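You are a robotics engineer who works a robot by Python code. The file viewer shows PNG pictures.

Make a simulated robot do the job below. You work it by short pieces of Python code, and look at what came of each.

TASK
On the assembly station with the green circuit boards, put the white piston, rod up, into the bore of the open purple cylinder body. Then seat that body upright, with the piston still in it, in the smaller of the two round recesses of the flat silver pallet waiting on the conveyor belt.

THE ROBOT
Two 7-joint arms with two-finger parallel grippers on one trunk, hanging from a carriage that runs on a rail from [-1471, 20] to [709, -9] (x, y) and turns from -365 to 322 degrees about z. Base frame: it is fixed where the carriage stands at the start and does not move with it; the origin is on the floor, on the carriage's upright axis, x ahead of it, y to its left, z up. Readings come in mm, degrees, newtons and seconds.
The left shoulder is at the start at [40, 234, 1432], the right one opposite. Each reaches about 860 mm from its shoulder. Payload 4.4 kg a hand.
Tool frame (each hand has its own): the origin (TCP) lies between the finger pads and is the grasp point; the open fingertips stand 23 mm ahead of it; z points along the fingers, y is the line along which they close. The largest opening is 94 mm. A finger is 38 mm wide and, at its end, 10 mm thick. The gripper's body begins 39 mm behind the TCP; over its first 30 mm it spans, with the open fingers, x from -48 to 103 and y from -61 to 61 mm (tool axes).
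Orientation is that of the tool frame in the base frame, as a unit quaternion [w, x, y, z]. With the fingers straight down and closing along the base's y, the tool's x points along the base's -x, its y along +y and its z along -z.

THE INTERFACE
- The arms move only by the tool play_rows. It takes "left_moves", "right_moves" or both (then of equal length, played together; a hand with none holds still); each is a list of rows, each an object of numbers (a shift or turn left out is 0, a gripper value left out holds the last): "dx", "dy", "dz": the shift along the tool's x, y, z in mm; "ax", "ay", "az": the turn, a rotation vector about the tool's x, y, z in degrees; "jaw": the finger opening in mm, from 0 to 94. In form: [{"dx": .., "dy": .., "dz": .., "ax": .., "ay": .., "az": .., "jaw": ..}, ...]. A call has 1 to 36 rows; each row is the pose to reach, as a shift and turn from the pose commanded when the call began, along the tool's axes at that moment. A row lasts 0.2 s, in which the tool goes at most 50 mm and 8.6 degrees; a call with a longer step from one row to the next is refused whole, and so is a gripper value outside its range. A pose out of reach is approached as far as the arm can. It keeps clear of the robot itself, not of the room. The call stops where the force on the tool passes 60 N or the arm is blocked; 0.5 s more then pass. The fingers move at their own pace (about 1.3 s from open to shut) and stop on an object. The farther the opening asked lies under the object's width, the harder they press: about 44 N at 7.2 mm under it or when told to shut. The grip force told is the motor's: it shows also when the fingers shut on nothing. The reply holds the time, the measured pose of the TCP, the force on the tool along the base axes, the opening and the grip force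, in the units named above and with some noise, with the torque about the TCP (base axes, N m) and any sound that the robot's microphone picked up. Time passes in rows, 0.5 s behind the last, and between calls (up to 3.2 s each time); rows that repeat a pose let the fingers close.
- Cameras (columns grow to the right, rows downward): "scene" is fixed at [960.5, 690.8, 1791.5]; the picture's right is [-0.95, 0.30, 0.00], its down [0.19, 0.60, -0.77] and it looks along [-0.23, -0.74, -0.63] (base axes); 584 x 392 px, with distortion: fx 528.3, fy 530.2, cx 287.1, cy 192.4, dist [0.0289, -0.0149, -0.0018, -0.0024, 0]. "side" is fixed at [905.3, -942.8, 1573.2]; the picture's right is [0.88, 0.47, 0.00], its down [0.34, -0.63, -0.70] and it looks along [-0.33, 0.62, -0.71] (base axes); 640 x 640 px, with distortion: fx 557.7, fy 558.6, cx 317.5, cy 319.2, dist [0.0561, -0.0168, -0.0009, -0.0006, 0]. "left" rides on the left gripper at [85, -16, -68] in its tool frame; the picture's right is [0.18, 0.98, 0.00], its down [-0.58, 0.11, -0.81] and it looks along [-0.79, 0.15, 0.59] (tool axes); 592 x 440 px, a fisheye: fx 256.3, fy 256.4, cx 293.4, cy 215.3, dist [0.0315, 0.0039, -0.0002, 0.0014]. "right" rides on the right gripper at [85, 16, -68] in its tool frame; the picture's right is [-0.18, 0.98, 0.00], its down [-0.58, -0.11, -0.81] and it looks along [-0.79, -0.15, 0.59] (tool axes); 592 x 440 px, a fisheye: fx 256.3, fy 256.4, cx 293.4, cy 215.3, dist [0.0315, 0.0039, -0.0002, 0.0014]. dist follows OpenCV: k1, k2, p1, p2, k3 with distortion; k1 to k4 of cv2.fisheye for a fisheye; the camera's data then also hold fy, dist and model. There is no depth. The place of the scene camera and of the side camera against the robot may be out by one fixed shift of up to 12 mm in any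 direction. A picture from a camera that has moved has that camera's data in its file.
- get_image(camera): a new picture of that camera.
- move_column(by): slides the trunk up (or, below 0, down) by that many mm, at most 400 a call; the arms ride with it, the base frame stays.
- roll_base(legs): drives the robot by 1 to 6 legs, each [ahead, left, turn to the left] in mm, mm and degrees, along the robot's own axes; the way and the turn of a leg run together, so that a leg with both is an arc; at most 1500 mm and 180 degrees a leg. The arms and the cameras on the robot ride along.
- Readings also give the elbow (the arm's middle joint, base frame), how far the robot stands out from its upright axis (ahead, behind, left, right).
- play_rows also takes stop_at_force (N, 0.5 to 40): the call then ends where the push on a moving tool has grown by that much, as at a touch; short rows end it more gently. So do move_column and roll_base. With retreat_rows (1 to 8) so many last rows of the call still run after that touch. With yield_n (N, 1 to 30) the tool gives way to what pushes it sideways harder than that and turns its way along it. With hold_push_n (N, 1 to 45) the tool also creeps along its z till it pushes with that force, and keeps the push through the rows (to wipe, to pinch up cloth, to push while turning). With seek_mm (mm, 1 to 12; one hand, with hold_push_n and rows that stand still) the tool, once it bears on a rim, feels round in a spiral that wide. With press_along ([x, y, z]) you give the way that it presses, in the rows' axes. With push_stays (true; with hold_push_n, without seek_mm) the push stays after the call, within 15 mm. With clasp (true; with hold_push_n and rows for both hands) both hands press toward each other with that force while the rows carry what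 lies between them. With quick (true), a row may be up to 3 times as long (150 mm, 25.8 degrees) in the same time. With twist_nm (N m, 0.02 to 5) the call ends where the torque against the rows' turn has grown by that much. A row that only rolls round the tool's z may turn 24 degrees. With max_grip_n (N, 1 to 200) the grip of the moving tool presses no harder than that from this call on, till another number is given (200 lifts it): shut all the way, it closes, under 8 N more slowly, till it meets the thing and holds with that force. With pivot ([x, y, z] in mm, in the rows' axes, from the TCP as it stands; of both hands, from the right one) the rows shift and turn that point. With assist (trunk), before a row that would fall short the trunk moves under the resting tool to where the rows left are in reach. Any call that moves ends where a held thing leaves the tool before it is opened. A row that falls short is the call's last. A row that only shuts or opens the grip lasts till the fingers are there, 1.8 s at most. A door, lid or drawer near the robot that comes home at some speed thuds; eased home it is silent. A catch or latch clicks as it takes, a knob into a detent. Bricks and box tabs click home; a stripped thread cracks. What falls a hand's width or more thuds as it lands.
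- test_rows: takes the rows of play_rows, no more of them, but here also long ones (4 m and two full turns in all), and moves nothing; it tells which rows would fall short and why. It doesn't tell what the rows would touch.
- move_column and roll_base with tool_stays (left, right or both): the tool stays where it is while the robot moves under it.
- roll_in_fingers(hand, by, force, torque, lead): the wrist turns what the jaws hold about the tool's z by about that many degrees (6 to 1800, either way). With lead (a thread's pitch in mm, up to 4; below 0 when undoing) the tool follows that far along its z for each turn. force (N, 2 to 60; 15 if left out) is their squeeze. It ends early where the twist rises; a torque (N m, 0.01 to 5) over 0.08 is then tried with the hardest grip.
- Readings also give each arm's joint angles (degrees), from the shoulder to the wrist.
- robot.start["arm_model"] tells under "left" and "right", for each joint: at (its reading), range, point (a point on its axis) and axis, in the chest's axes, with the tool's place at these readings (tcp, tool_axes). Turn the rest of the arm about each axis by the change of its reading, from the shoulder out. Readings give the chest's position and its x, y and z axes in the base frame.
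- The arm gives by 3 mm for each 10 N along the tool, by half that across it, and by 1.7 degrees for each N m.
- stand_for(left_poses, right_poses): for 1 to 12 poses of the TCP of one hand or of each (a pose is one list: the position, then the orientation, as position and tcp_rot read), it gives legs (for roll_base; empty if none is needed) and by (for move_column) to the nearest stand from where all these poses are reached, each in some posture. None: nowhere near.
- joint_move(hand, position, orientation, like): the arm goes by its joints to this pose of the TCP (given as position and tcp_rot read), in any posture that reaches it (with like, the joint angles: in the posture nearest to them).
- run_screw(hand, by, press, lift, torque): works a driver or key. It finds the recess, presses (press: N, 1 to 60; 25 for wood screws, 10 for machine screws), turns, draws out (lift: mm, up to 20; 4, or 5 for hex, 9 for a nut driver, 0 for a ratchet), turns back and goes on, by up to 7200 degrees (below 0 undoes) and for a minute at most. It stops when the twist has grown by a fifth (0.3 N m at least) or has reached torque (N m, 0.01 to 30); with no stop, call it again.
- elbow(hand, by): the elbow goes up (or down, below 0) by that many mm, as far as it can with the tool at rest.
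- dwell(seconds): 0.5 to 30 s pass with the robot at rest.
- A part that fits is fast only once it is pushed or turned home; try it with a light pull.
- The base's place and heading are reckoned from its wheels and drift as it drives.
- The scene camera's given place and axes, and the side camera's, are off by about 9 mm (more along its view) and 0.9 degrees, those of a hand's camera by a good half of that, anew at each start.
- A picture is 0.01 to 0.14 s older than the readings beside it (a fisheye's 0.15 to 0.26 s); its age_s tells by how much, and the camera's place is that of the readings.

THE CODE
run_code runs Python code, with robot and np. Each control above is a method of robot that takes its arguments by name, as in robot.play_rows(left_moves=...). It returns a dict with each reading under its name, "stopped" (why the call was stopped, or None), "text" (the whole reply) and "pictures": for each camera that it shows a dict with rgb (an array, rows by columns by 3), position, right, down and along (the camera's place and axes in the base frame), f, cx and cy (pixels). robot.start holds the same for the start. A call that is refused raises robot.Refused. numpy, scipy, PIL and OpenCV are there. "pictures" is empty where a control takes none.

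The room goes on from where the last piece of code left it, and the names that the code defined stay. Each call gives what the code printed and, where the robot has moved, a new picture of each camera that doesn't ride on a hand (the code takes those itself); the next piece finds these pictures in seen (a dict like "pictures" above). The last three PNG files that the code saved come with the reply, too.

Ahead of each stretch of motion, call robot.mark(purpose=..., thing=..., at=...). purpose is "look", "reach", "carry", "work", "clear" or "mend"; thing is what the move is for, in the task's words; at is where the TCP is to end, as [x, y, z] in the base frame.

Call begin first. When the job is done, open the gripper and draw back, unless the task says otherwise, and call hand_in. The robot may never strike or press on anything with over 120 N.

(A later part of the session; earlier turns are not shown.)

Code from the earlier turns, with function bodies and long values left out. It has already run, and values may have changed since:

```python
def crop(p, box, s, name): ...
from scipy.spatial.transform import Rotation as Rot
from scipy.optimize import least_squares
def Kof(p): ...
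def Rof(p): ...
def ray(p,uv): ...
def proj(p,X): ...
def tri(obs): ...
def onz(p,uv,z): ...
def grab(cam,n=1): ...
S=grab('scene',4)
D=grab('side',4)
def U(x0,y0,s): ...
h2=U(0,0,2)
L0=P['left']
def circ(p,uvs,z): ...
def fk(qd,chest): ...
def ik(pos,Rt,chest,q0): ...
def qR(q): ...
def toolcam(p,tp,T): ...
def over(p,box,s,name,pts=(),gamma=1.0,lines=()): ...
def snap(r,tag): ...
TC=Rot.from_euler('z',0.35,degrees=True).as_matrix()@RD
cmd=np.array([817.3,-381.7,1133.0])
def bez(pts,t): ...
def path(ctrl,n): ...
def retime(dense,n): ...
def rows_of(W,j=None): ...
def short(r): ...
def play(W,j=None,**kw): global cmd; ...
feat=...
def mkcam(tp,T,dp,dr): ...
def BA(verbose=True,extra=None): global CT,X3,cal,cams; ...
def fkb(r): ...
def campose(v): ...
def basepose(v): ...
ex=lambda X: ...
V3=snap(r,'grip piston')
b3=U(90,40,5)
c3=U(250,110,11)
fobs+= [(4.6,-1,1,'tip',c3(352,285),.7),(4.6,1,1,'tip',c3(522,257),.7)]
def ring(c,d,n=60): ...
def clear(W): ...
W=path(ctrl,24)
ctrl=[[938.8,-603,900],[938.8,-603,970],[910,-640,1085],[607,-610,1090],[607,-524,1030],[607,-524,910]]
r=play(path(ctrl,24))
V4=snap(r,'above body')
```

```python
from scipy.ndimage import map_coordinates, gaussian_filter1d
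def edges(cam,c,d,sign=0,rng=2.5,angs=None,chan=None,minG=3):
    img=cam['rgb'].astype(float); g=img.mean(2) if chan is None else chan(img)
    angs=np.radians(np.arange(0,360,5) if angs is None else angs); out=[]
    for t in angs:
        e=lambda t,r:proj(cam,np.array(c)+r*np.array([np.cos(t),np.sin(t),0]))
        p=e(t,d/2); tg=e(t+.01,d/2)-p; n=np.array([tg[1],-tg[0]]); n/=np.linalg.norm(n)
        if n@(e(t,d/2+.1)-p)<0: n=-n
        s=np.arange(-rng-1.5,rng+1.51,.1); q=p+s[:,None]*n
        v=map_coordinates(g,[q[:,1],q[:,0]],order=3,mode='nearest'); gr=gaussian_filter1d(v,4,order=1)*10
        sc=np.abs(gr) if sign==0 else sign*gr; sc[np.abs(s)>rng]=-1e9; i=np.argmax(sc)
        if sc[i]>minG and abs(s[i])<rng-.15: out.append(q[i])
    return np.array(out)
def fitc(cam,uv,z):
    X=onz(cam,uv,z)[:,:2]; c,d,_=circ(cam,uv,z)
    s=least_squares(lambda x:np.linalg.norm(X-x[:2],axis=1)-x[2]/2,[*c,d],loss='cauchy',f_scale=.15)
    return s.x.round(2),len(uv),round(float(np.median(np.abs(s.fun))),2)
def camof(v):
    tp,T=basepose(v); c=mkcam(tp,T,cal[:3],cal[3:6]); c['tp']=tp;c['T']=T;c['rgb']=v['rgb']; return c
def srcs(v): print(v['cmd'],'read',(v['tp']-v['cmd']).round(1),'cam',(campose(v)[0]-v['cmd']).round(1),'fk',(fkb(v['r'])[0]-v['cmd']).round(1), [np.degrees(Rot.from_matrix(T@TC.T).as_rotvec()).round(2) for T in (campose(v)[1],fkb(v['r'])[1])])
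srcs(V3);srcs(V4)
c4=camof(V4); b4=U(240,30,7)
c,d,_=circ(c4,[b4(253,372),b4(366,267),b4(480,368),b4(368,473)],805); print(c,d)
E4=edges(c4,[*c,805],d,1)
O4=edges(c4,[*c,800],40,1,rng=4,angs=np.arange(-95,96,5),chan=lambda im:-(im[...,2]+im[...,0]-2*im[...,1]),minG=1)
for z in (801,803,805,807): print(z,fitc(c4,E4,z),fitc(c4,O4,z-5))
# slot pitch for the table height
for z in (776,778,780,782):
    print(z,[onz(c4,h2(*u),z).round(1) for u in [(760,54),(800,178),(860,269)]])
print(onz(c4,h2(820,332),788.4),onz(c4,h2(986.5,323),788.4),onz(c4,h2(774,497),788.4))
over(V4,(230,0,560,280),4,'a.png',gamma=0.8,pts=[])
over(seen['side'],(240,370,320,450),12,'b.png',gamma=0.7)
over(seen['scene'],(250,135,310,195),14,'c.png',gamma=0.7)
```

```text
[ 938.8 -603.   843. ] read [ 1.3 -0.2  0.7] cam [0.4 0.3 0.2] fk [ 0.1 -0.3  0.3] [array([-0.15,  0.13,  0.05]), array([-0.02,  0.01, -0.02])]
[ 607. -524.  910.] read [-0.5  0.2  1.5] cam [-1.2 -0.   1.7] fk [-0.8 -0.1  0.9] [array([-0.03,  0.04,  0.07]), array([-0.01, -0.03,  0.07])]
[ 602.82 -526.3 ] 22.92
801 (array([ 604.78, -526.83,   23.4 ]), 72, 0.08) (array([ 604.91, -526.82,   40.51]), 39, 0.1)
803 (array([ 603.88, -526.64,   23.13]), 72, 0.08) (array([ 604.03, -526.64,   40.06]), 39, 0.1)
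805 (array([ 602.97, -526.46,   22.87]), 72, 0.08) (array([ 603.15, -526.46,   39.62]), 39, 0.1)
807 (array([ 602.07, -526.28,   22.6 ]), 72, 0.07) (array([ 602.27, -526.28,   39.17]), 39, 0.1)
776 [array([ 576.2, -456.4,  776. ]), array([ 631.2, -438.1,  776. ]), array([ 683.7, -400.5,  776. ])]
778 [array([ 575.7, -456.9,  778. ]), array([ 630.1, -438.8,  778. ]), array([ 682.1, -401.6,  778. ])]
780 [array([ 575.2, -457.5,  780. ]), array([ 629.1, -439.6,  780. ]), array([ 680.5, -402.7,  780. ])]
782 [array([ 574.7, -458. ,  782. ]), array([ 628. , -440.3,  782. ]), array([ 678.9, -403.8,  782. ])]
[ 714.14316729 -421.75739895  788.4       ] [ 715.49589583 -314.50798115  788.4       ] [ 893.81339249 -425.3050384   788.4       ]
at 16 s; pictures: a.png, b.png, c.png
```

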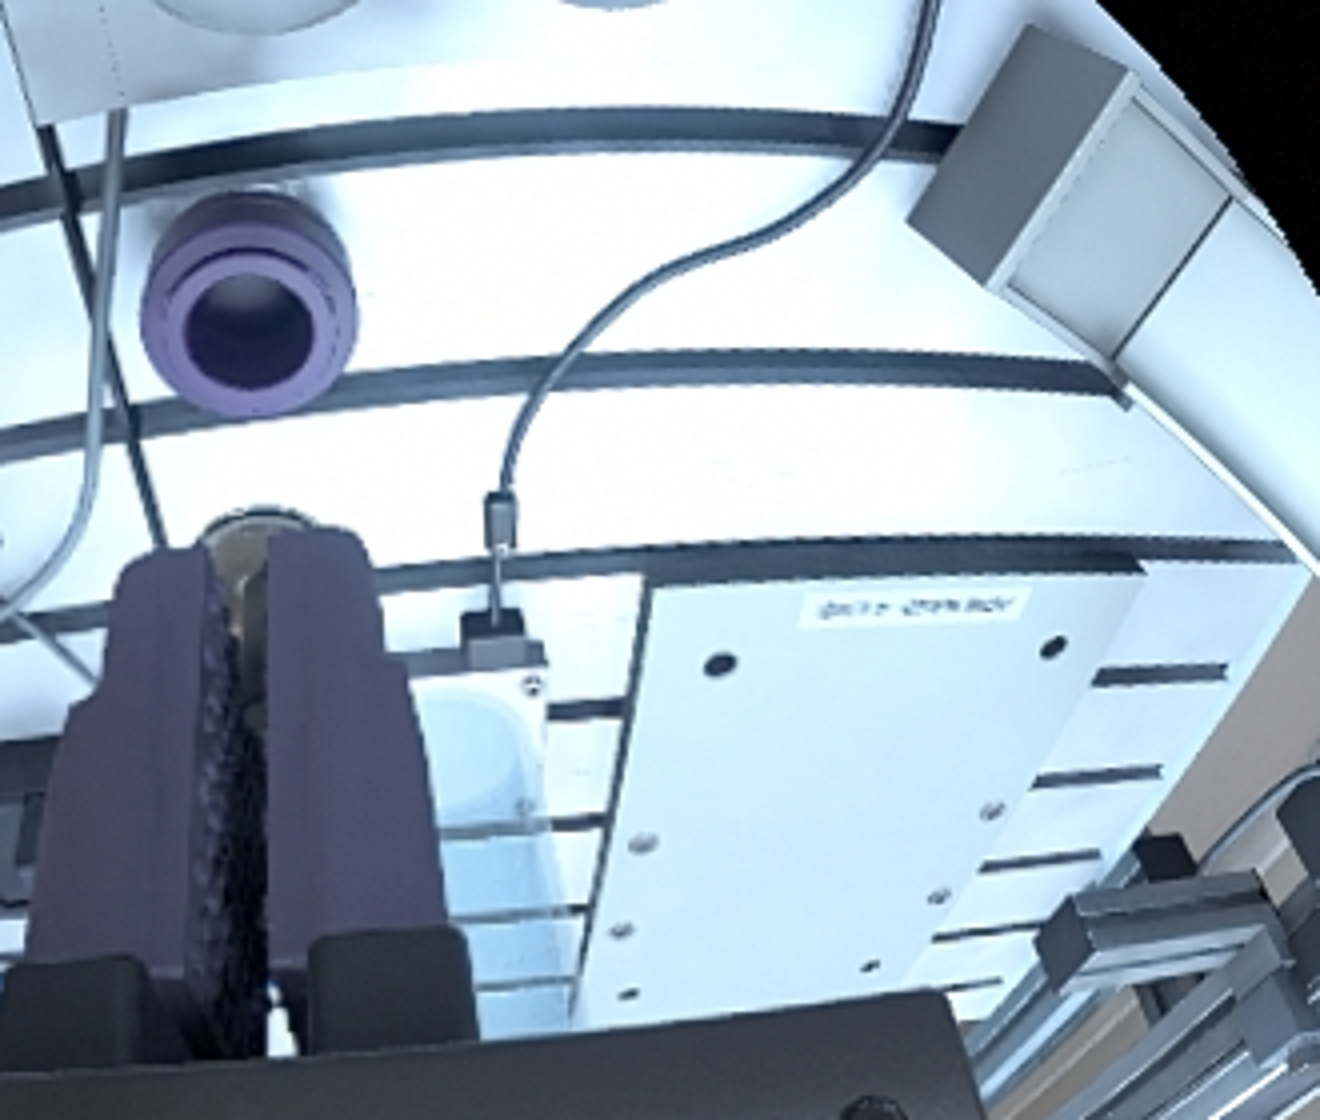

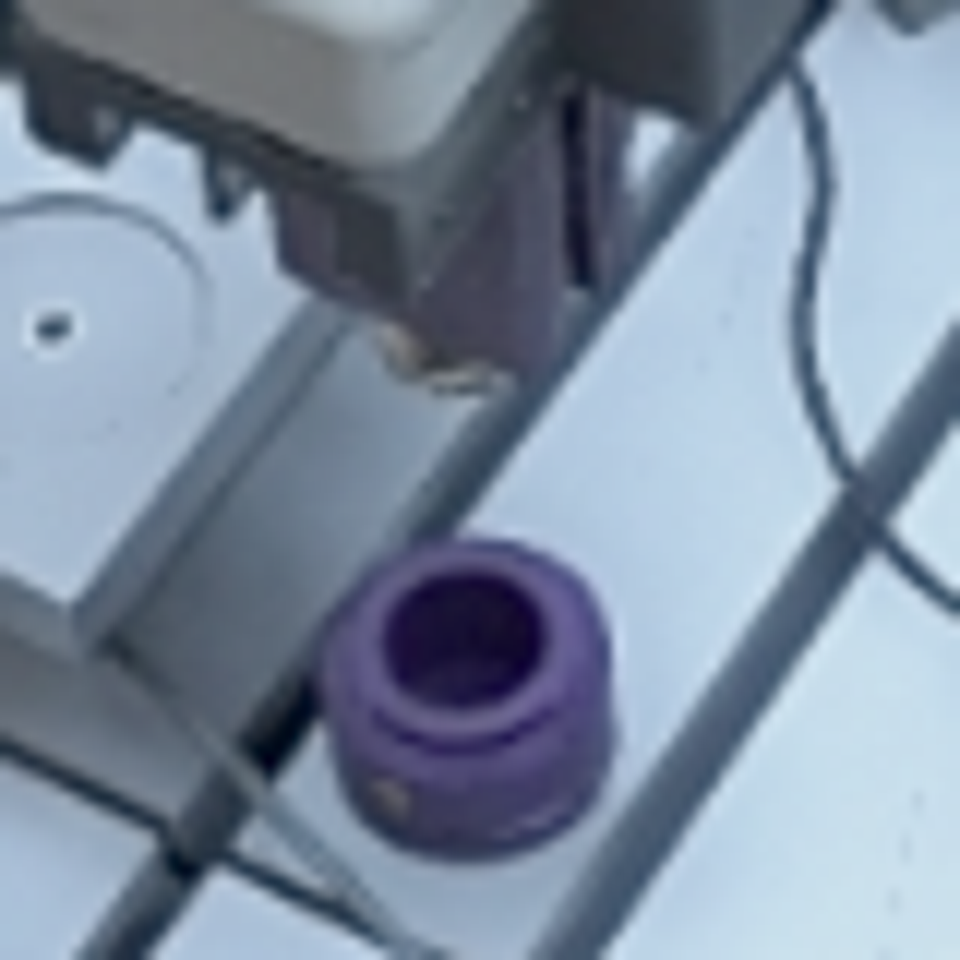

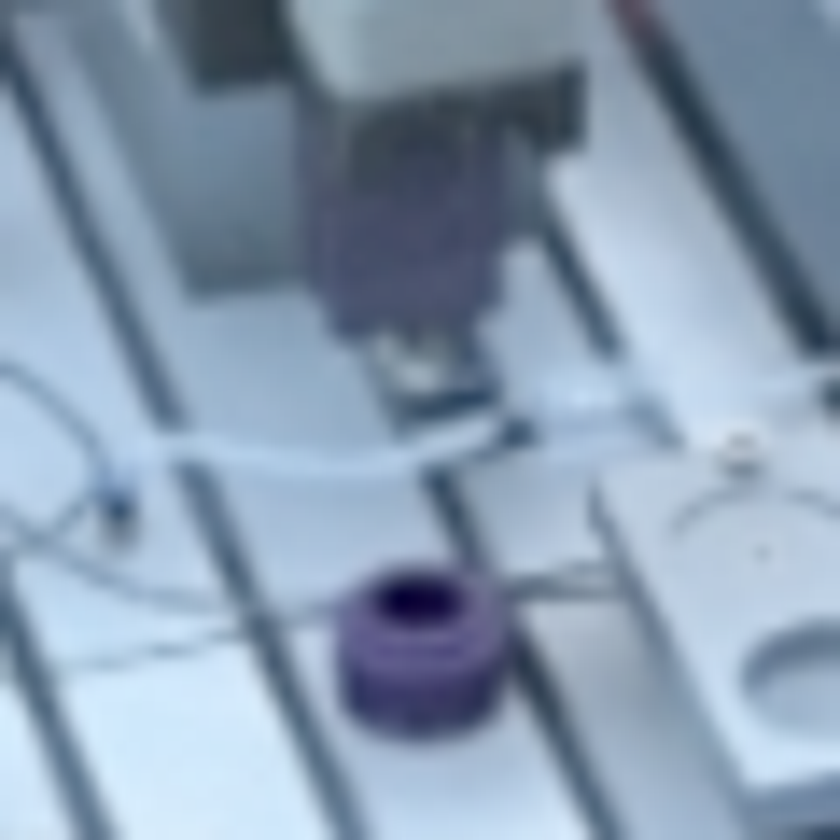

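```python
robot.mark(purpose='carry',thing='white piston',at=[604.6,-526.4,830])
r=play(path([[604.6,-526.4,890],[604.6,-526.4,858]],6))
V5=snap(r,'near body'); V5['cmd']=cmd.copy(); srcs(V5)
c5=camof(V5)
crop(V5,(0,0,592,440),2,'a.png')
over(V5,(240,60,350,190),9,'b.png',gamma=0.6,lines=[proj(c5,ring([602.97,-526.46,805],22.87))])
over(V5,(230,0,560,280),4,'c.png',gamma=0.8,pts=[])
```

```text
cmd [ 604.6 -526.4  858. ]
time_s: 17.4
right_position: [606.1, -526.7, 858.2]
right_tcp_rot: [0.0, -0.003, 1.0, -0.001]
right_ft_force: [-0.2, -1.3, 0.1]
right_wrist_torque: [-0.03, -0.02, -0.01]
right_width: 4.7
right_grasp_force: 22.0
right_joint angles: [18.9, 79.4, -113.4, 99.4, -12.2, -20.0, 105.7]
right_elbow: [634.8, -605.7, 1335.1]
right joints allow a turn about the tool's z of: [320.0, -300.0]
trunk travel left (down, up): [-569.0, 201.0]
chest position: [570.1, -8.0, 1432.3]
near body 5 cam in tool [ 86.9  14.8 -67.1]
[ 604.6 -526.4  858. ] read [ 1.5 -0.3  0.2] cam [-0.5 -1.5 -0.8] fk [ 0.  -2.  -0.1] [array([-0.04,  0.08, -0.03]), array([-0.13, -0.03,  0.  ])]
at 17 s; pictures: scene, side, a.png, b.png, c.png
```

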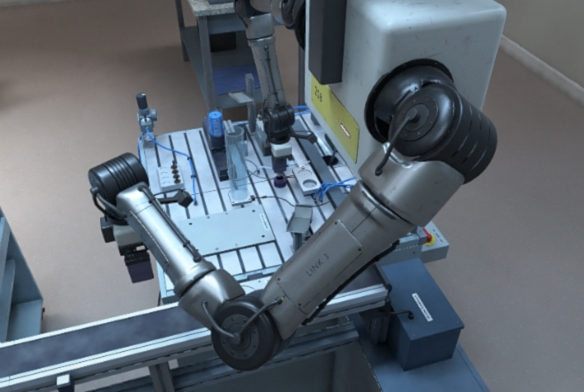

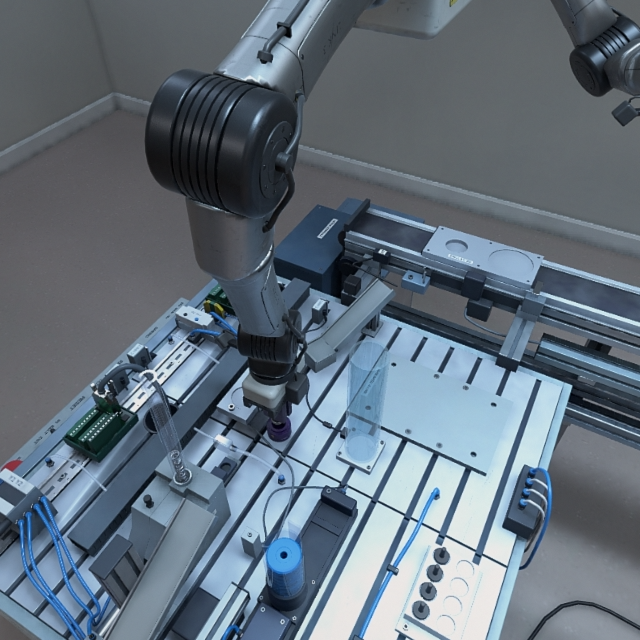

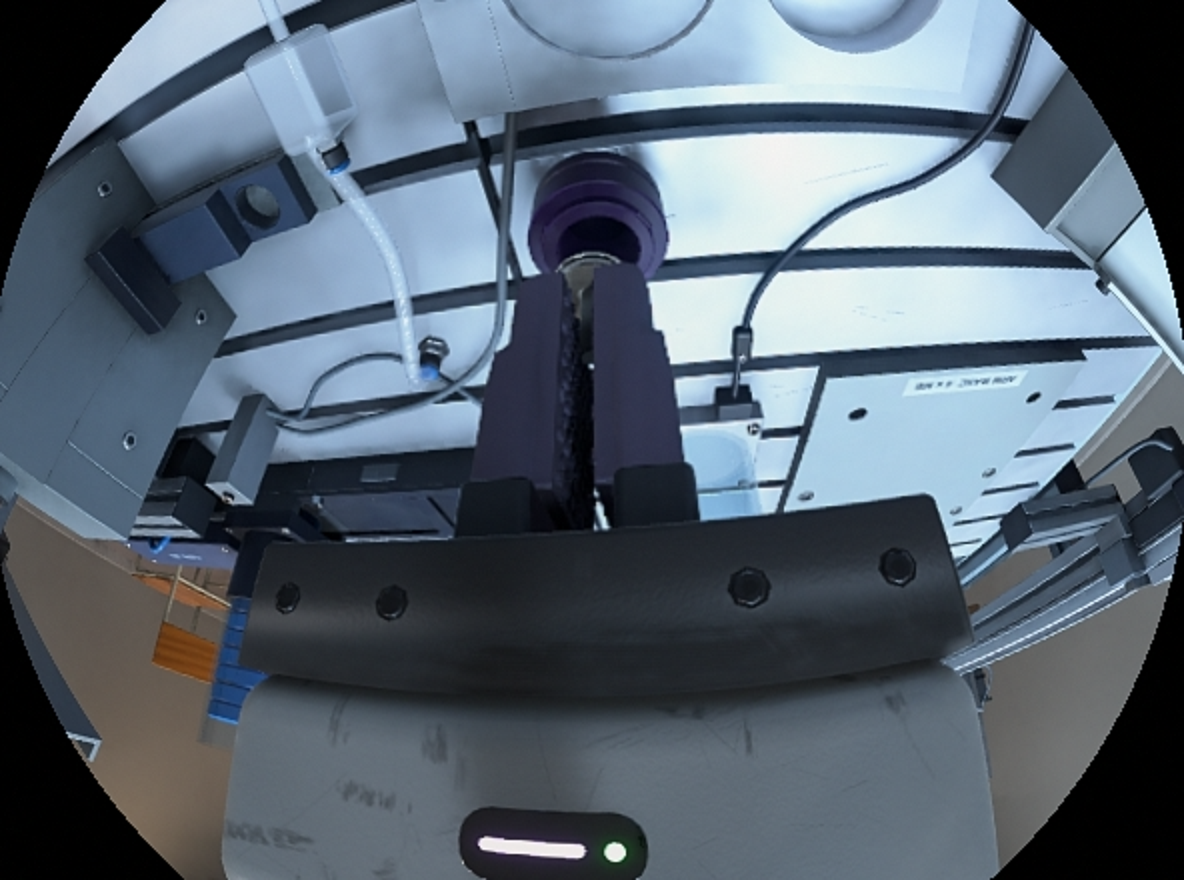

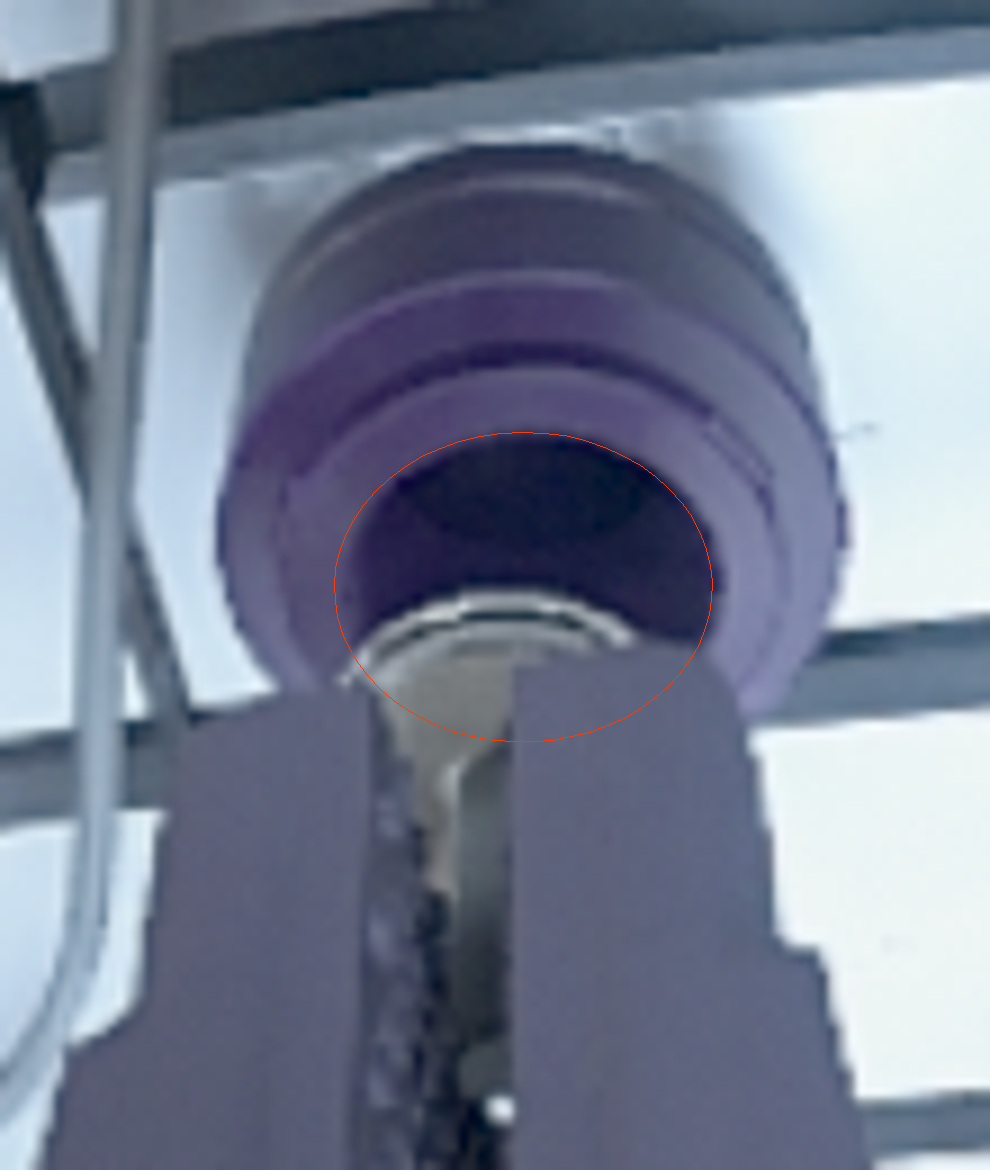

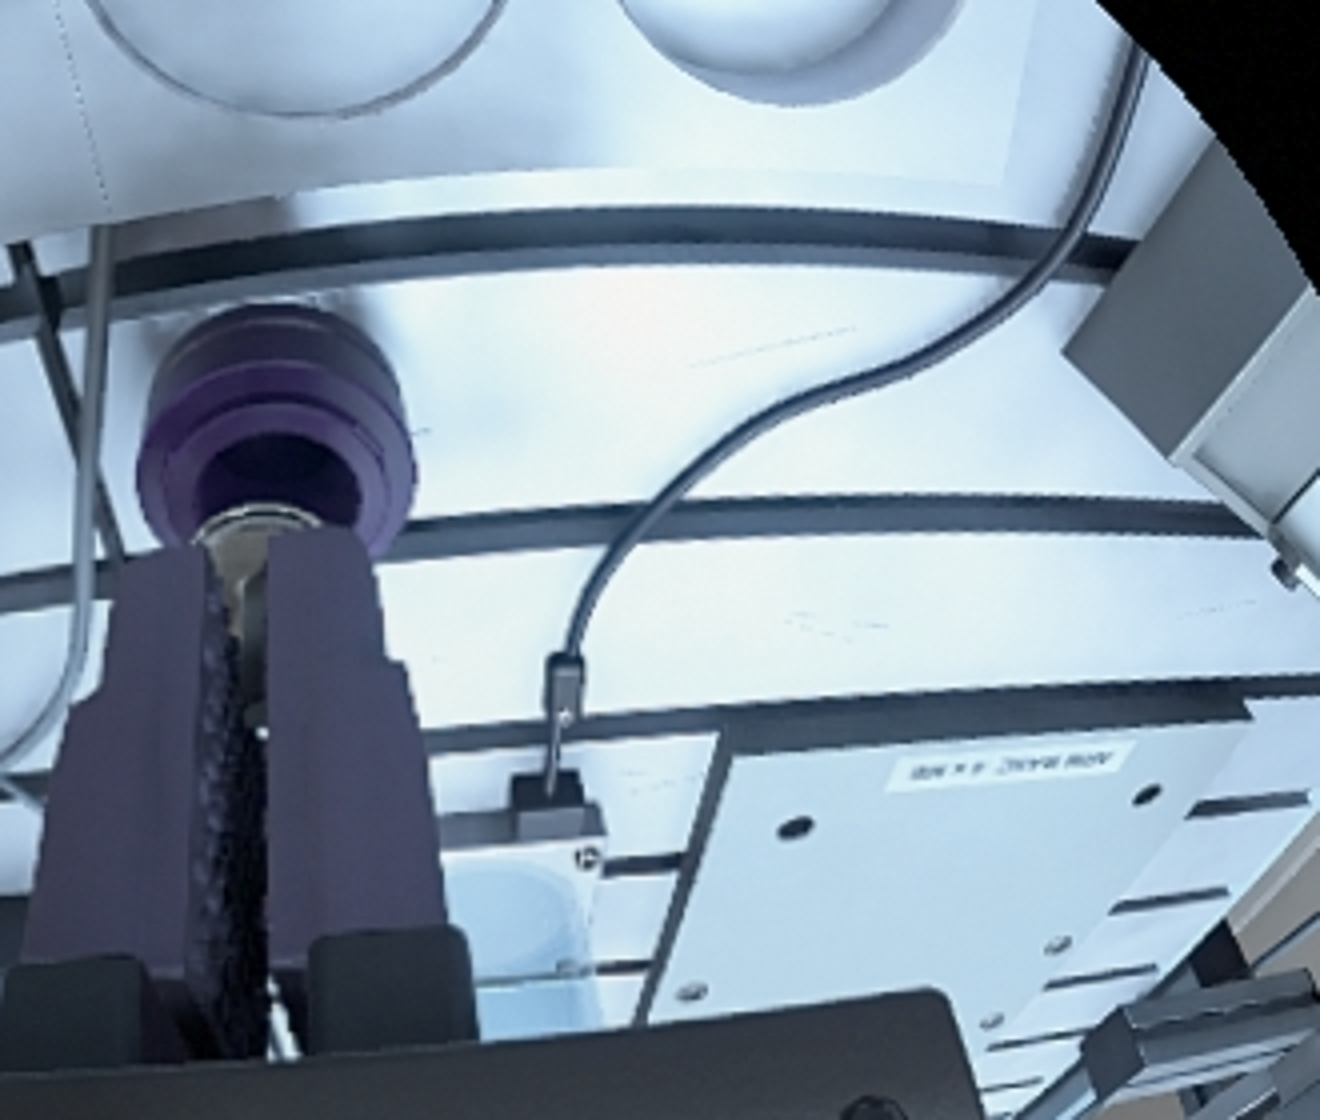

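```python
def basepose(v):
    tp=0.8*fkb(v['r'])[0]+0.1*v['tp']+0.1*campose(v)[0]
    return tp,fkb(v['r'])[1]
a4=U(230,0,4)
feat['hole'].append((4,a4(628,994)))
feat.update({'h2':[(4,a4(720,664)),(5,a4(795,827))],'h3':[(4,a4(1053,647)),(5,a4(1147,795))],'ts':[(4,a4(532,685)),(5,a4(587,858))],
'chb':[(4,a4(906,218)),(5,a4(1061,352))],'cht':[(4,a4(987,290)),(5,a4(1172,461))],'s1':[(4,h2(178,121)),(5,h2(104,188))],'s2':[(4,h2(249,237)),(5,h2(201,317))],'s3':[(4,h2(185,325)),(5,h2(129,440))],
'sc1':[(0,h2(517,24)),(4,a4(642,844)),(5,a4(692,991))],'post':[(4,h2(258,406)),(5,h2(228,498))]})
BA(extra=ex)
p=robot.get_image(camera='right')['pictures']['right']; print(p['position'],V5['position'],np.abs(p['rgb'].astype(int)-V5['rgb']).mean())
c4,c5=cams[4],cams[5]
E5=edges(c5,[603,-526.4,805],22.9,1,angs=np.arange(80,275,4),minG=1)
for z in (801,803,805,807): print(z,fitc(c4,E4,z),fitc(c5,E5,z))
over(seen['side'],(240,370,320,450),12,'b.png',gamma=0.7)
over(seen['scene'],(250,135,310,195),14,'c.png',gamma=0.7)
```

```text
94.1 -1 1 tip [0.6 0. ]
94.1 -1 -1 tip [-0.2 -0. ]
94.1 1 1 tip [ 0.1 -0.3]
94.1 1 -1 tip [0.5 5. ]
94.1 -1 1 rear [-0.1 -0.7]
94.1 1 1 rear [-0.3  0.2]
23.7 -1 1 tip [-0.3 -0.3]
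23.7 -1 -1 tip [-0.7  0.7]
23.7 1 1 tip [ 0.1 -0.4]
23.7 -1 1 rear [ 0.1 -0.7]
23.7 1 1 rear [0.6 2.1]
4.6 -1 1 tip [0.4 0.3]
4.6 1 1 tip [-0.4  0.7]
wtop [ 938.1 -604.   829. ] [[-0.0, -0.0], [0.1, 0.5], [-0.0, -0.3]]
wbase [ 938.2 -604.   806.9] [[0.2, -0.1], [0.0, -0.4], [-0.1, 0.3]]
b1 [ 905.4 -603.6  829. ] [[-0.1, 0.1], [-0.1, 0.1], [-0.1, 0.2], [0.2, -0.3]]
b2 [ 904.7 -628.5  829. ] [[-0.3, 0.0], [-0.1, -0.0], [0.1, 0.2], [0.1, -0.2]]
b3 [ 904.4 -653.5  828.9] [[0.1, 0.0], [0.0, -0.1], [0.1, 0.1], [-0.1, 0.0]]
b4 [ 904.2 -678.6  828.9] [[0.2, 0.2], [0.0, -0.0], [0.3, -0.1], [-0.3, 0.1]]
trayc [ 888.9 -591.1  805.2] [[0.1, 0.4], [-0.1, 0.1], [0.2, 0.0], [-0.1, -0.2]]
basec [ 885.3 -588.9  780.4] [[-0.0, -0.0], [-0.1, 0.0], [-0.6, -0.2], [0.6, 0.1]]
hole [ 897.5 -423.   788. ] [[-0.1, -0.3], [-0.2, 0.1], [0.4, 0.2]]
seam [ 987.1 -562.1  776.3] [[0.4, -0.7], [0.0, -0.4], [-0.1, 0.1], [-0.1, 0.4]]
valvec [ 969.8 -512.8  809.3] [[-0.7, 0.8], [0.4, 0.6], [1.2, -0.7], [-1.7, -0.1]]
reg [ 959.7 -810.   873.7] [[-0.1, -1.2], [-0.5, 0.1], [-0.2, -0.0], [1.2, 0.1]]
h2 [ 715.9 -420.6  787.1] [[-0.0, 0.0], [0.0, -0.0]]
h3 [ 716.6 -312.9  788. ] [[-0.1, 0.0], [0.1, -0.0]]
ts [ 712.2 -473.2  792.5] [[-0.1, 0.0], [0.1, -0.0]]
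chb [ 597.2 -391.7  780.2] [[-0.3, 0.4], [0.3, -0.3]]
cht [ 598.2 -390.2  811.5] [[0.2, -0.2], [-0.2, 0.2]]
s1 [ 538.1 -679.6  794.4] [[-0.1, -0.1], [0.1, 0.1]]
s2 [ 600.1 -679.5  794.9] [[-0.0, -0.0], [0.0, 0.0]]
s3 [ 600.4 -681.3  852.1] [[0.1, 0.1], [-0.1, -0.0]]
sc1 [ 793.  -432.6  787.7] [[-0.0, 0.0], [0.2, -0.2], [-0.2, 0.1]]
post [ 671.4 -708.1  832.7] [[-0.2, -0.1], [0.2, 0.0]]
dp [-4.08 -2.44  2.65] dr [ 0.24 -0.29 -0.29] g,hw,tip,rear [  1.65  17.83  22.97 -28.17]
after roll [ 816.6 -382.8 1132.8] cmd [ 817.3 -381.7 1133. ]
above piston [ 934.  -601.1  915.1] cmd [ 933. -600.  915.]
near piston [ 937.7 -604.3  863.2] cmd [ 938. -603.  863.]
grip piston [ 939.5 -603.   842.3] cmd [ 938.8 -603.   843. ]
above body [ 606.2 -524.   911.2] cmd [ 607. -524.  910.]
near body [ 604.7 -527.8  857.9] cmd [ 604.6 -526.4  858. ]
[ 519.1 -512.3  925.3] [ 519.1 -512.3  925.3] 0.7859247031122031
801 (array([ 605.03, -526.78,   23.47]), 72, 0.08) (array([ 605.89, -526.57,   23.86]), 49, 0.06)
803 (array([ 604.12, -526.6 ,   23.2 ]), 72, 0.08) (array([ 604.54, -526.38,   23.47]), 49, 0.06)
805 (array([ 603.2 , -526.42,   22.94]), 72, 0.08) (array([ 603.19, -526.19,   23.08]), 49, 0.06)
807 (array([ 602.29, -526.24,   22.67]), 72, 0.07) (array([ 601.85, -525.99,   22.69]), 49, 0.06)
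at 17 s; pictures: b.png, c.png
```

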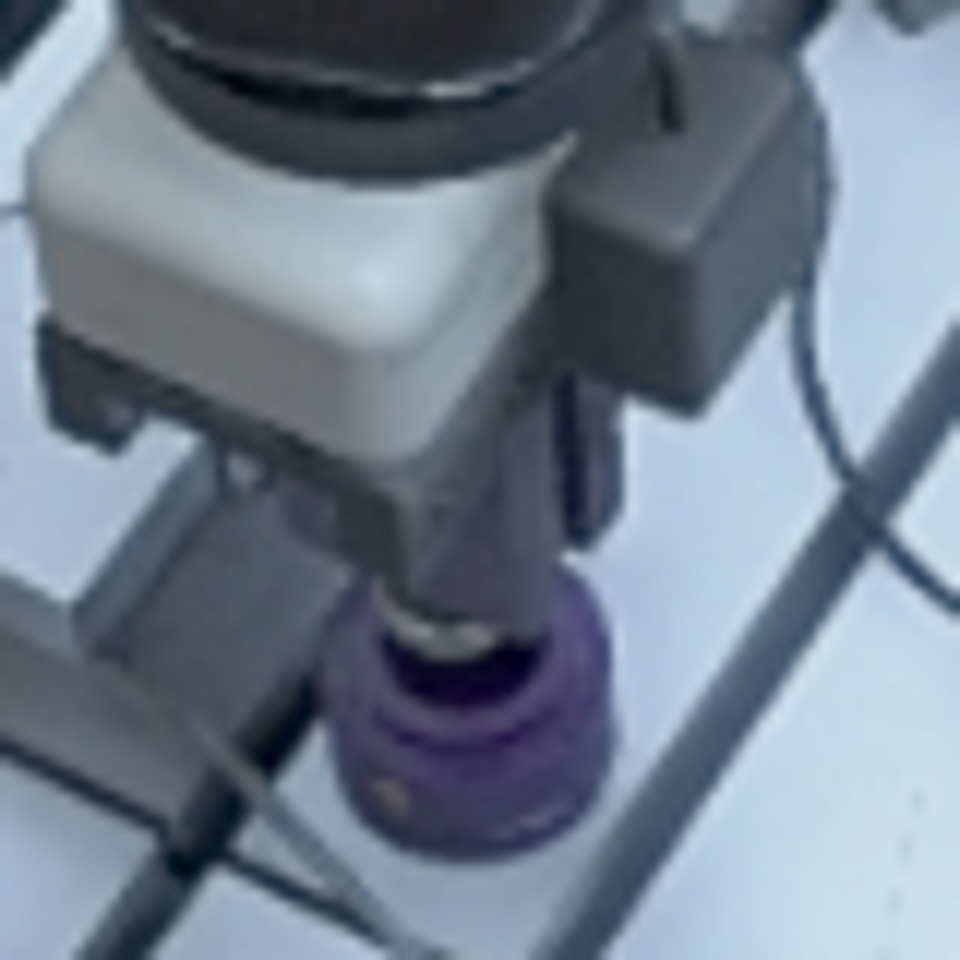

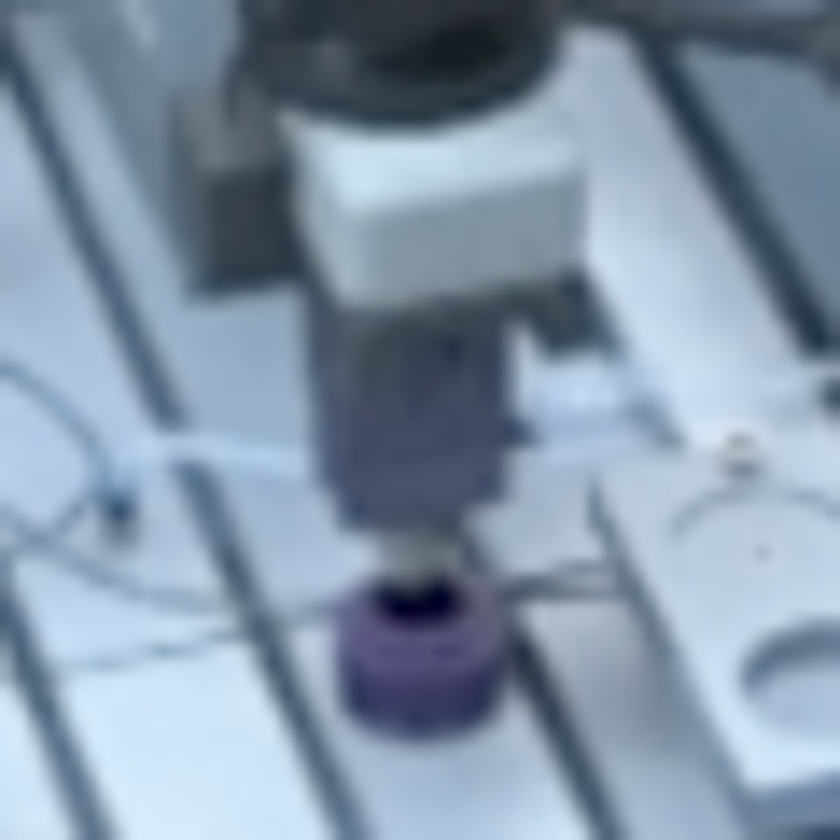

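```python
b5=U(240,60,9)
def zfor(cam,uv,cxy,rad,z0,z1):
    zs=np.arange(z0,z1,.05); e=[abs(np.linalg.norm(onz(cam,uv,z)[:2]-cxy)-rad) for z in zs]; return round(zs[int(np.argmin(e))],2)
B=np.array([603.2,-526.25])
print('floor',zfor(c5,b5(535,543),B,11.5,775,800)); 
for z in (780,783,786,790): print(z,onz(c5,b5(535,543),z))
print('body bottom',zfor(c5,b5(530,143),B,20,770,790),'shoulder',zfor(c5,b5(530,270),B,20,790,806))
pt=cams[3]['T'].T@(X3['wtop']-cams[3]['tp']); print(pt)
ct=dict(CT); ct['rgb']=V5['rgb']
Ep=edges(ct,[pt[0],0,pt[2]+26],20.2,-1,angs=np.arange(-60,50,4),rng=2)
for z in (38,39,40,41): print(z,fitc(ct,Ep,z))
over(V5,(260,100,340,190),13,'b.png',gamma=0.6,lines=[proj(ct,ring([pt[0],0,pt[2]],5.2)),proj(ct,ring([pt[0],0,pt[2]+22],20.2)),proj(ct,ring([pt[0],0,pt[2]+26],20.2)),proj(c5,ring([*B,805],23)),proj(c5,ring([*B,784],23))])
```

```text
floor 781.3
780 [ 615.44306252 -527.79093712  780.        ]
783 [ 613.51905362 -527.51711331  783.        ]
786 [ 611.59504471 -527.2432895   786.        ]
790 [ 609.0296995 -526.8781911  790.       ]
body bottom 782.25 shoulder 800.8
[ 1.34351525 -0.96878532 13.30411905]
38 (array([ 2.06,  0.03, 20.17]), 28, 0.07)
39 (array([ 1.3 , -0.11, 20.36]), 28, 0.07)
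40 (array([ 0.53, -0.24, 20.55]), 28, 0.07)
41 (array([-0.23, -0.37, 20.75]), 28, 0.07)
at 17 s; pictures: b.png
```

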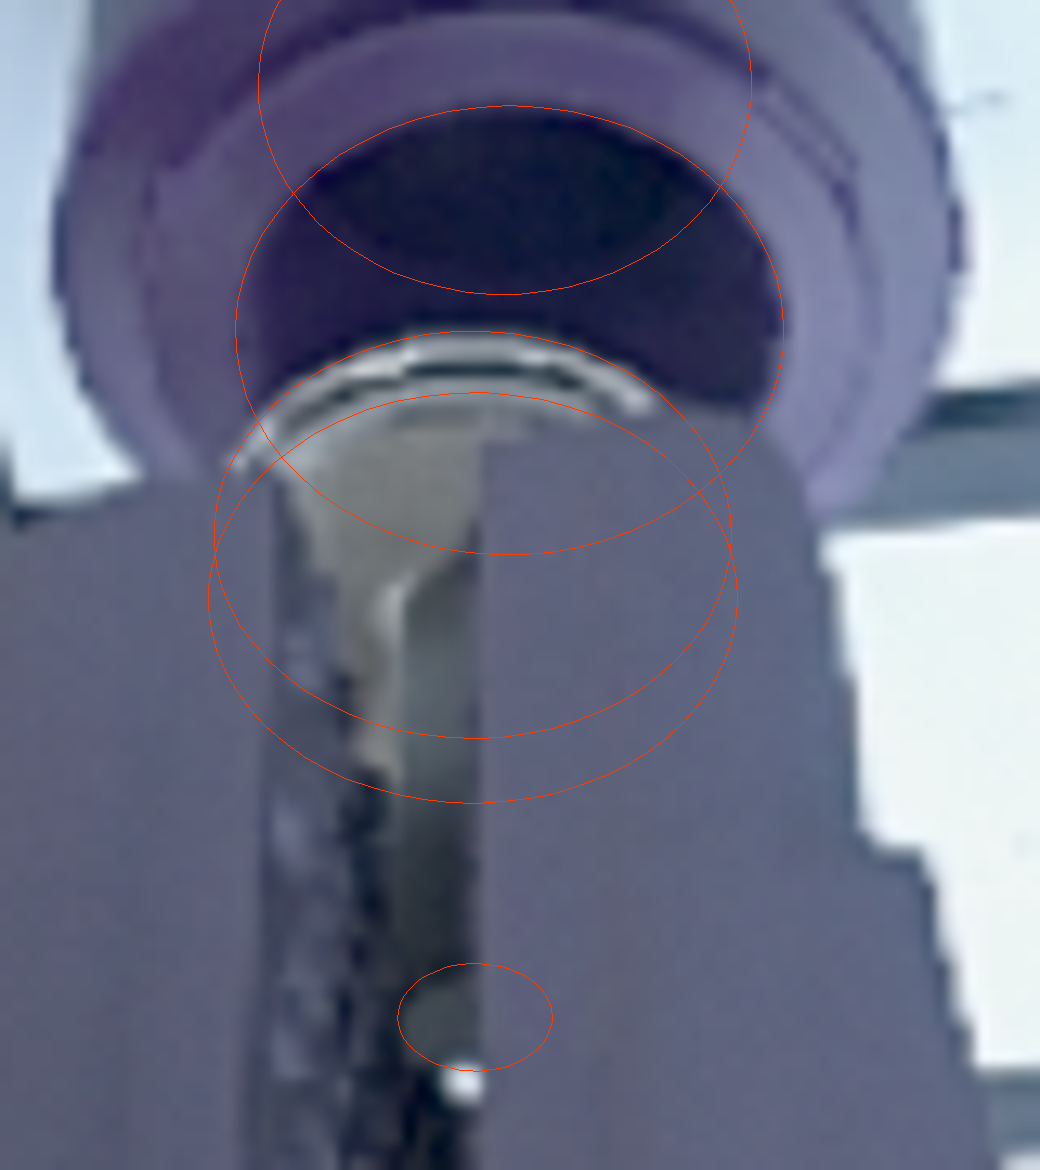

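```python
robot.mark(purpose='carry',thing='white piston',at=[604.5,-525.7,828.8])
W=path([[604.5,-525.7,856],[604.5,-525.7,852],[604.5,-525.7,828.8]],9)
r=play(W,stop_at_force=3)
V6=snap(r,'in bore'); V6['cmd']=cmd.copy(); srcs(V6)
c6=camof(V6)
over(V6,(230,70,360,220),8,'a.png',gamma=0.6,lines=[proj(c6,ring([*B,805],23)),proj(c6,ring([*B,800.8],40))])
```

```text
cmd [ 604.5 -525.7  828.8]
time_s: 19.5
right_position: [605.3, -527.0, 829.8]
right_tcp_rot: [0.0, -0.003, 1.0, -0.001]
right_ft_force: [-0.2, -0.3, 0.6]
right_wrist_torque: [0.0, -0.01, -0.01]
right_width: 4.7
right_grasp_force: 22.6
right_joint angles: [16.0, 75.1, -111.2, 93.9, -14.2, -18.9, 108.8]
right_elbow: [637.0, -595.0, 1309.9]
right joints allow a turn about the tool's z of: [310.0, -310.0]
trunk travel left (down, up): [-569.0, 201.0]
chest position: [570.1, -8.1, 1432.3]
in bore 6 cam in tool [ 85.8  16.4 -67.9]
[ 604.5 -525.7  828.8] read [ 0.8 -1.3  1. ] cam [-0.2 -0.7  0.7] fk [ 0.7 -1.6  0.8] [array([0.01, 0.15, 0.04]), array([-0.1 , -0.05,  0.03])]
at 20 s; pictures: scene, side, a.png
```

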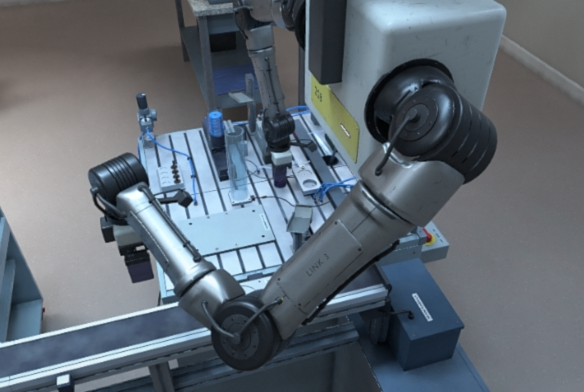

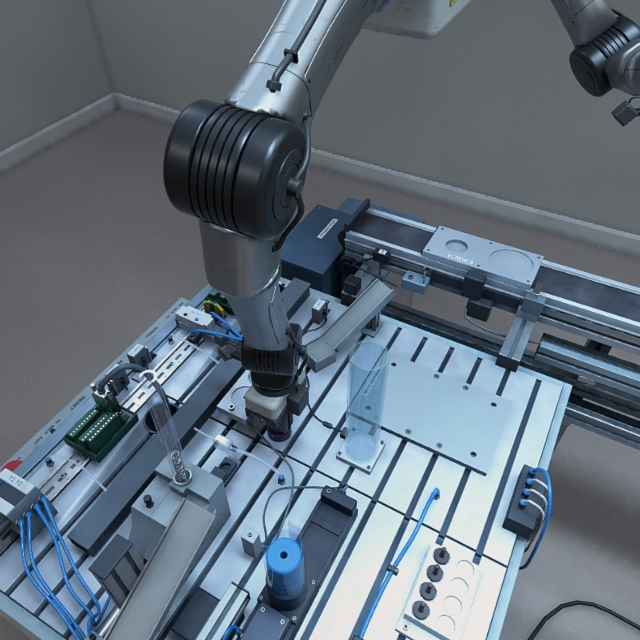

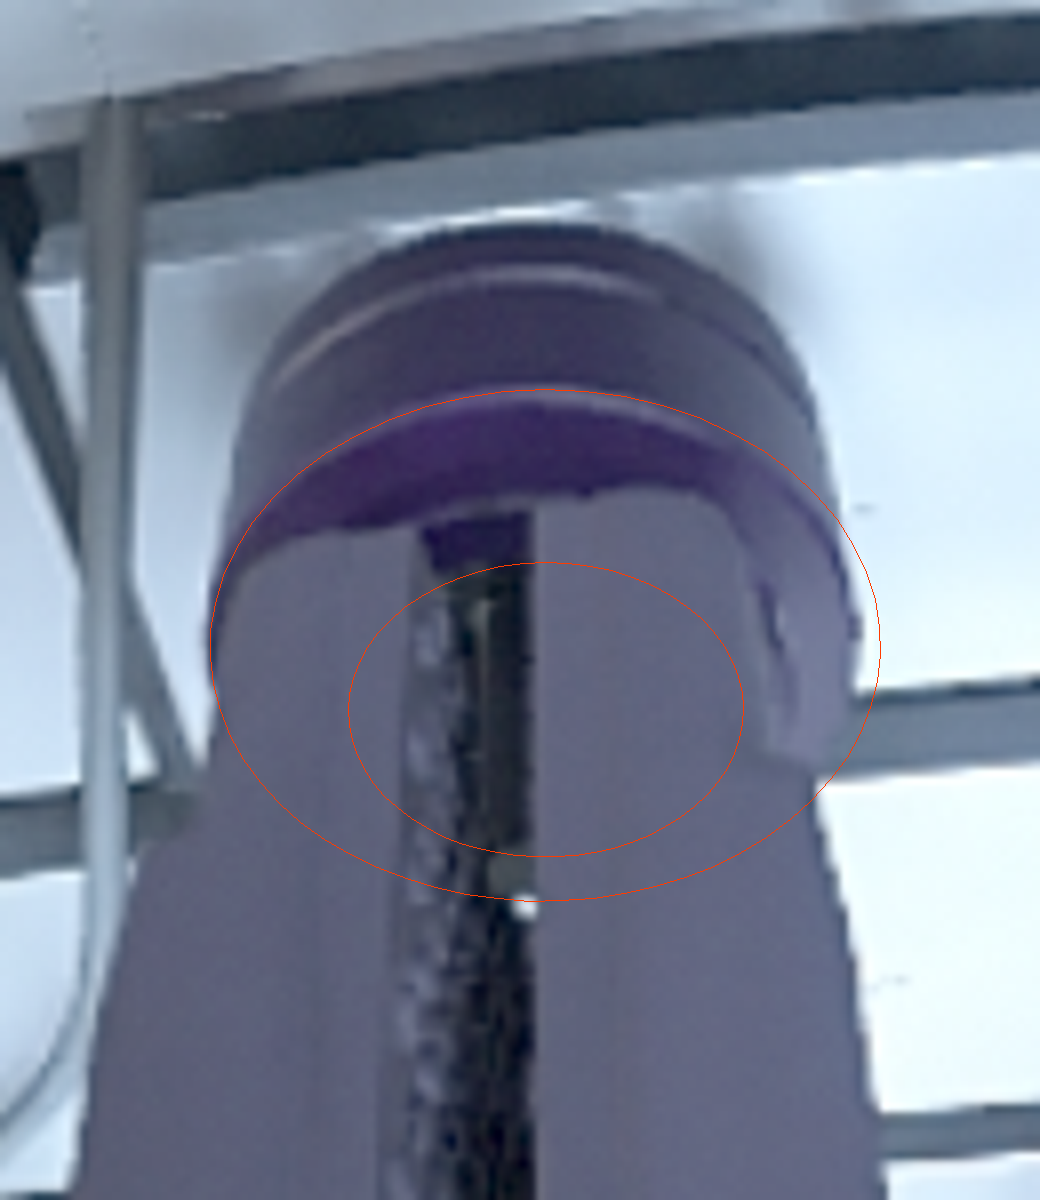

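```python
cD=np.array([734.66,-42.83,887.5]); cS=np.array([729.76,-43.34,887.5])
over(D,(436,230,476,262),28,'a.png',lines=[proj(D,ring(cD-[0,0,k],43.5)) for k in(0,10)])
over(S,(268,272,308,304),28,'b.png',lines=[proj(S,ring(cS-[0,0,k],43.5)) for k in(0,10)])
cL=onz(L0,h2(508,400),878)
over(L0,(234,184,274,216),28,'c.png',lines=[proj(L0,ring(cL-[0,0,k],43.5)) for k in(0,10)])
# cable beside the body
for z in (782,786,790,794):
    print(z,onz(c4,[h2(518,70),h2(514,130),h2(509,190)],z)[:,:2].round(1).tolist(),onz(c6,[U(230,70,8)(*u) for u in [(113,150),(107,400),(95,700)]],z)[:,:2].round(1).tolist())
```

```text
782 [[569.6, -544.6], [592.7, -551.8], [618.2, -560.6]] [[573.5, -547.0], [590.7, -552.6], [615.5, -561.5]]
786 [[568.7, -543.9], [591.4, -551.0], [616.3, -559.6]] [[571.7, -545.8], [588.3, -551.3], [612.3, -559.8]]
790 [[567.8, -543.2], [590.0, -550.2], [614.4, -558.6]] [[570.0, -544.7], [586.0, -549.9], [609.0, -558.1]]
794 [[566.8, -542.5], [588.6, -549.3], [612.5, -557.6]] [[568.2, -543.5], [583.6, -548.5], [605.8, -556.4]]
at 20 s; pictures: a.png, b.png, c.png
```

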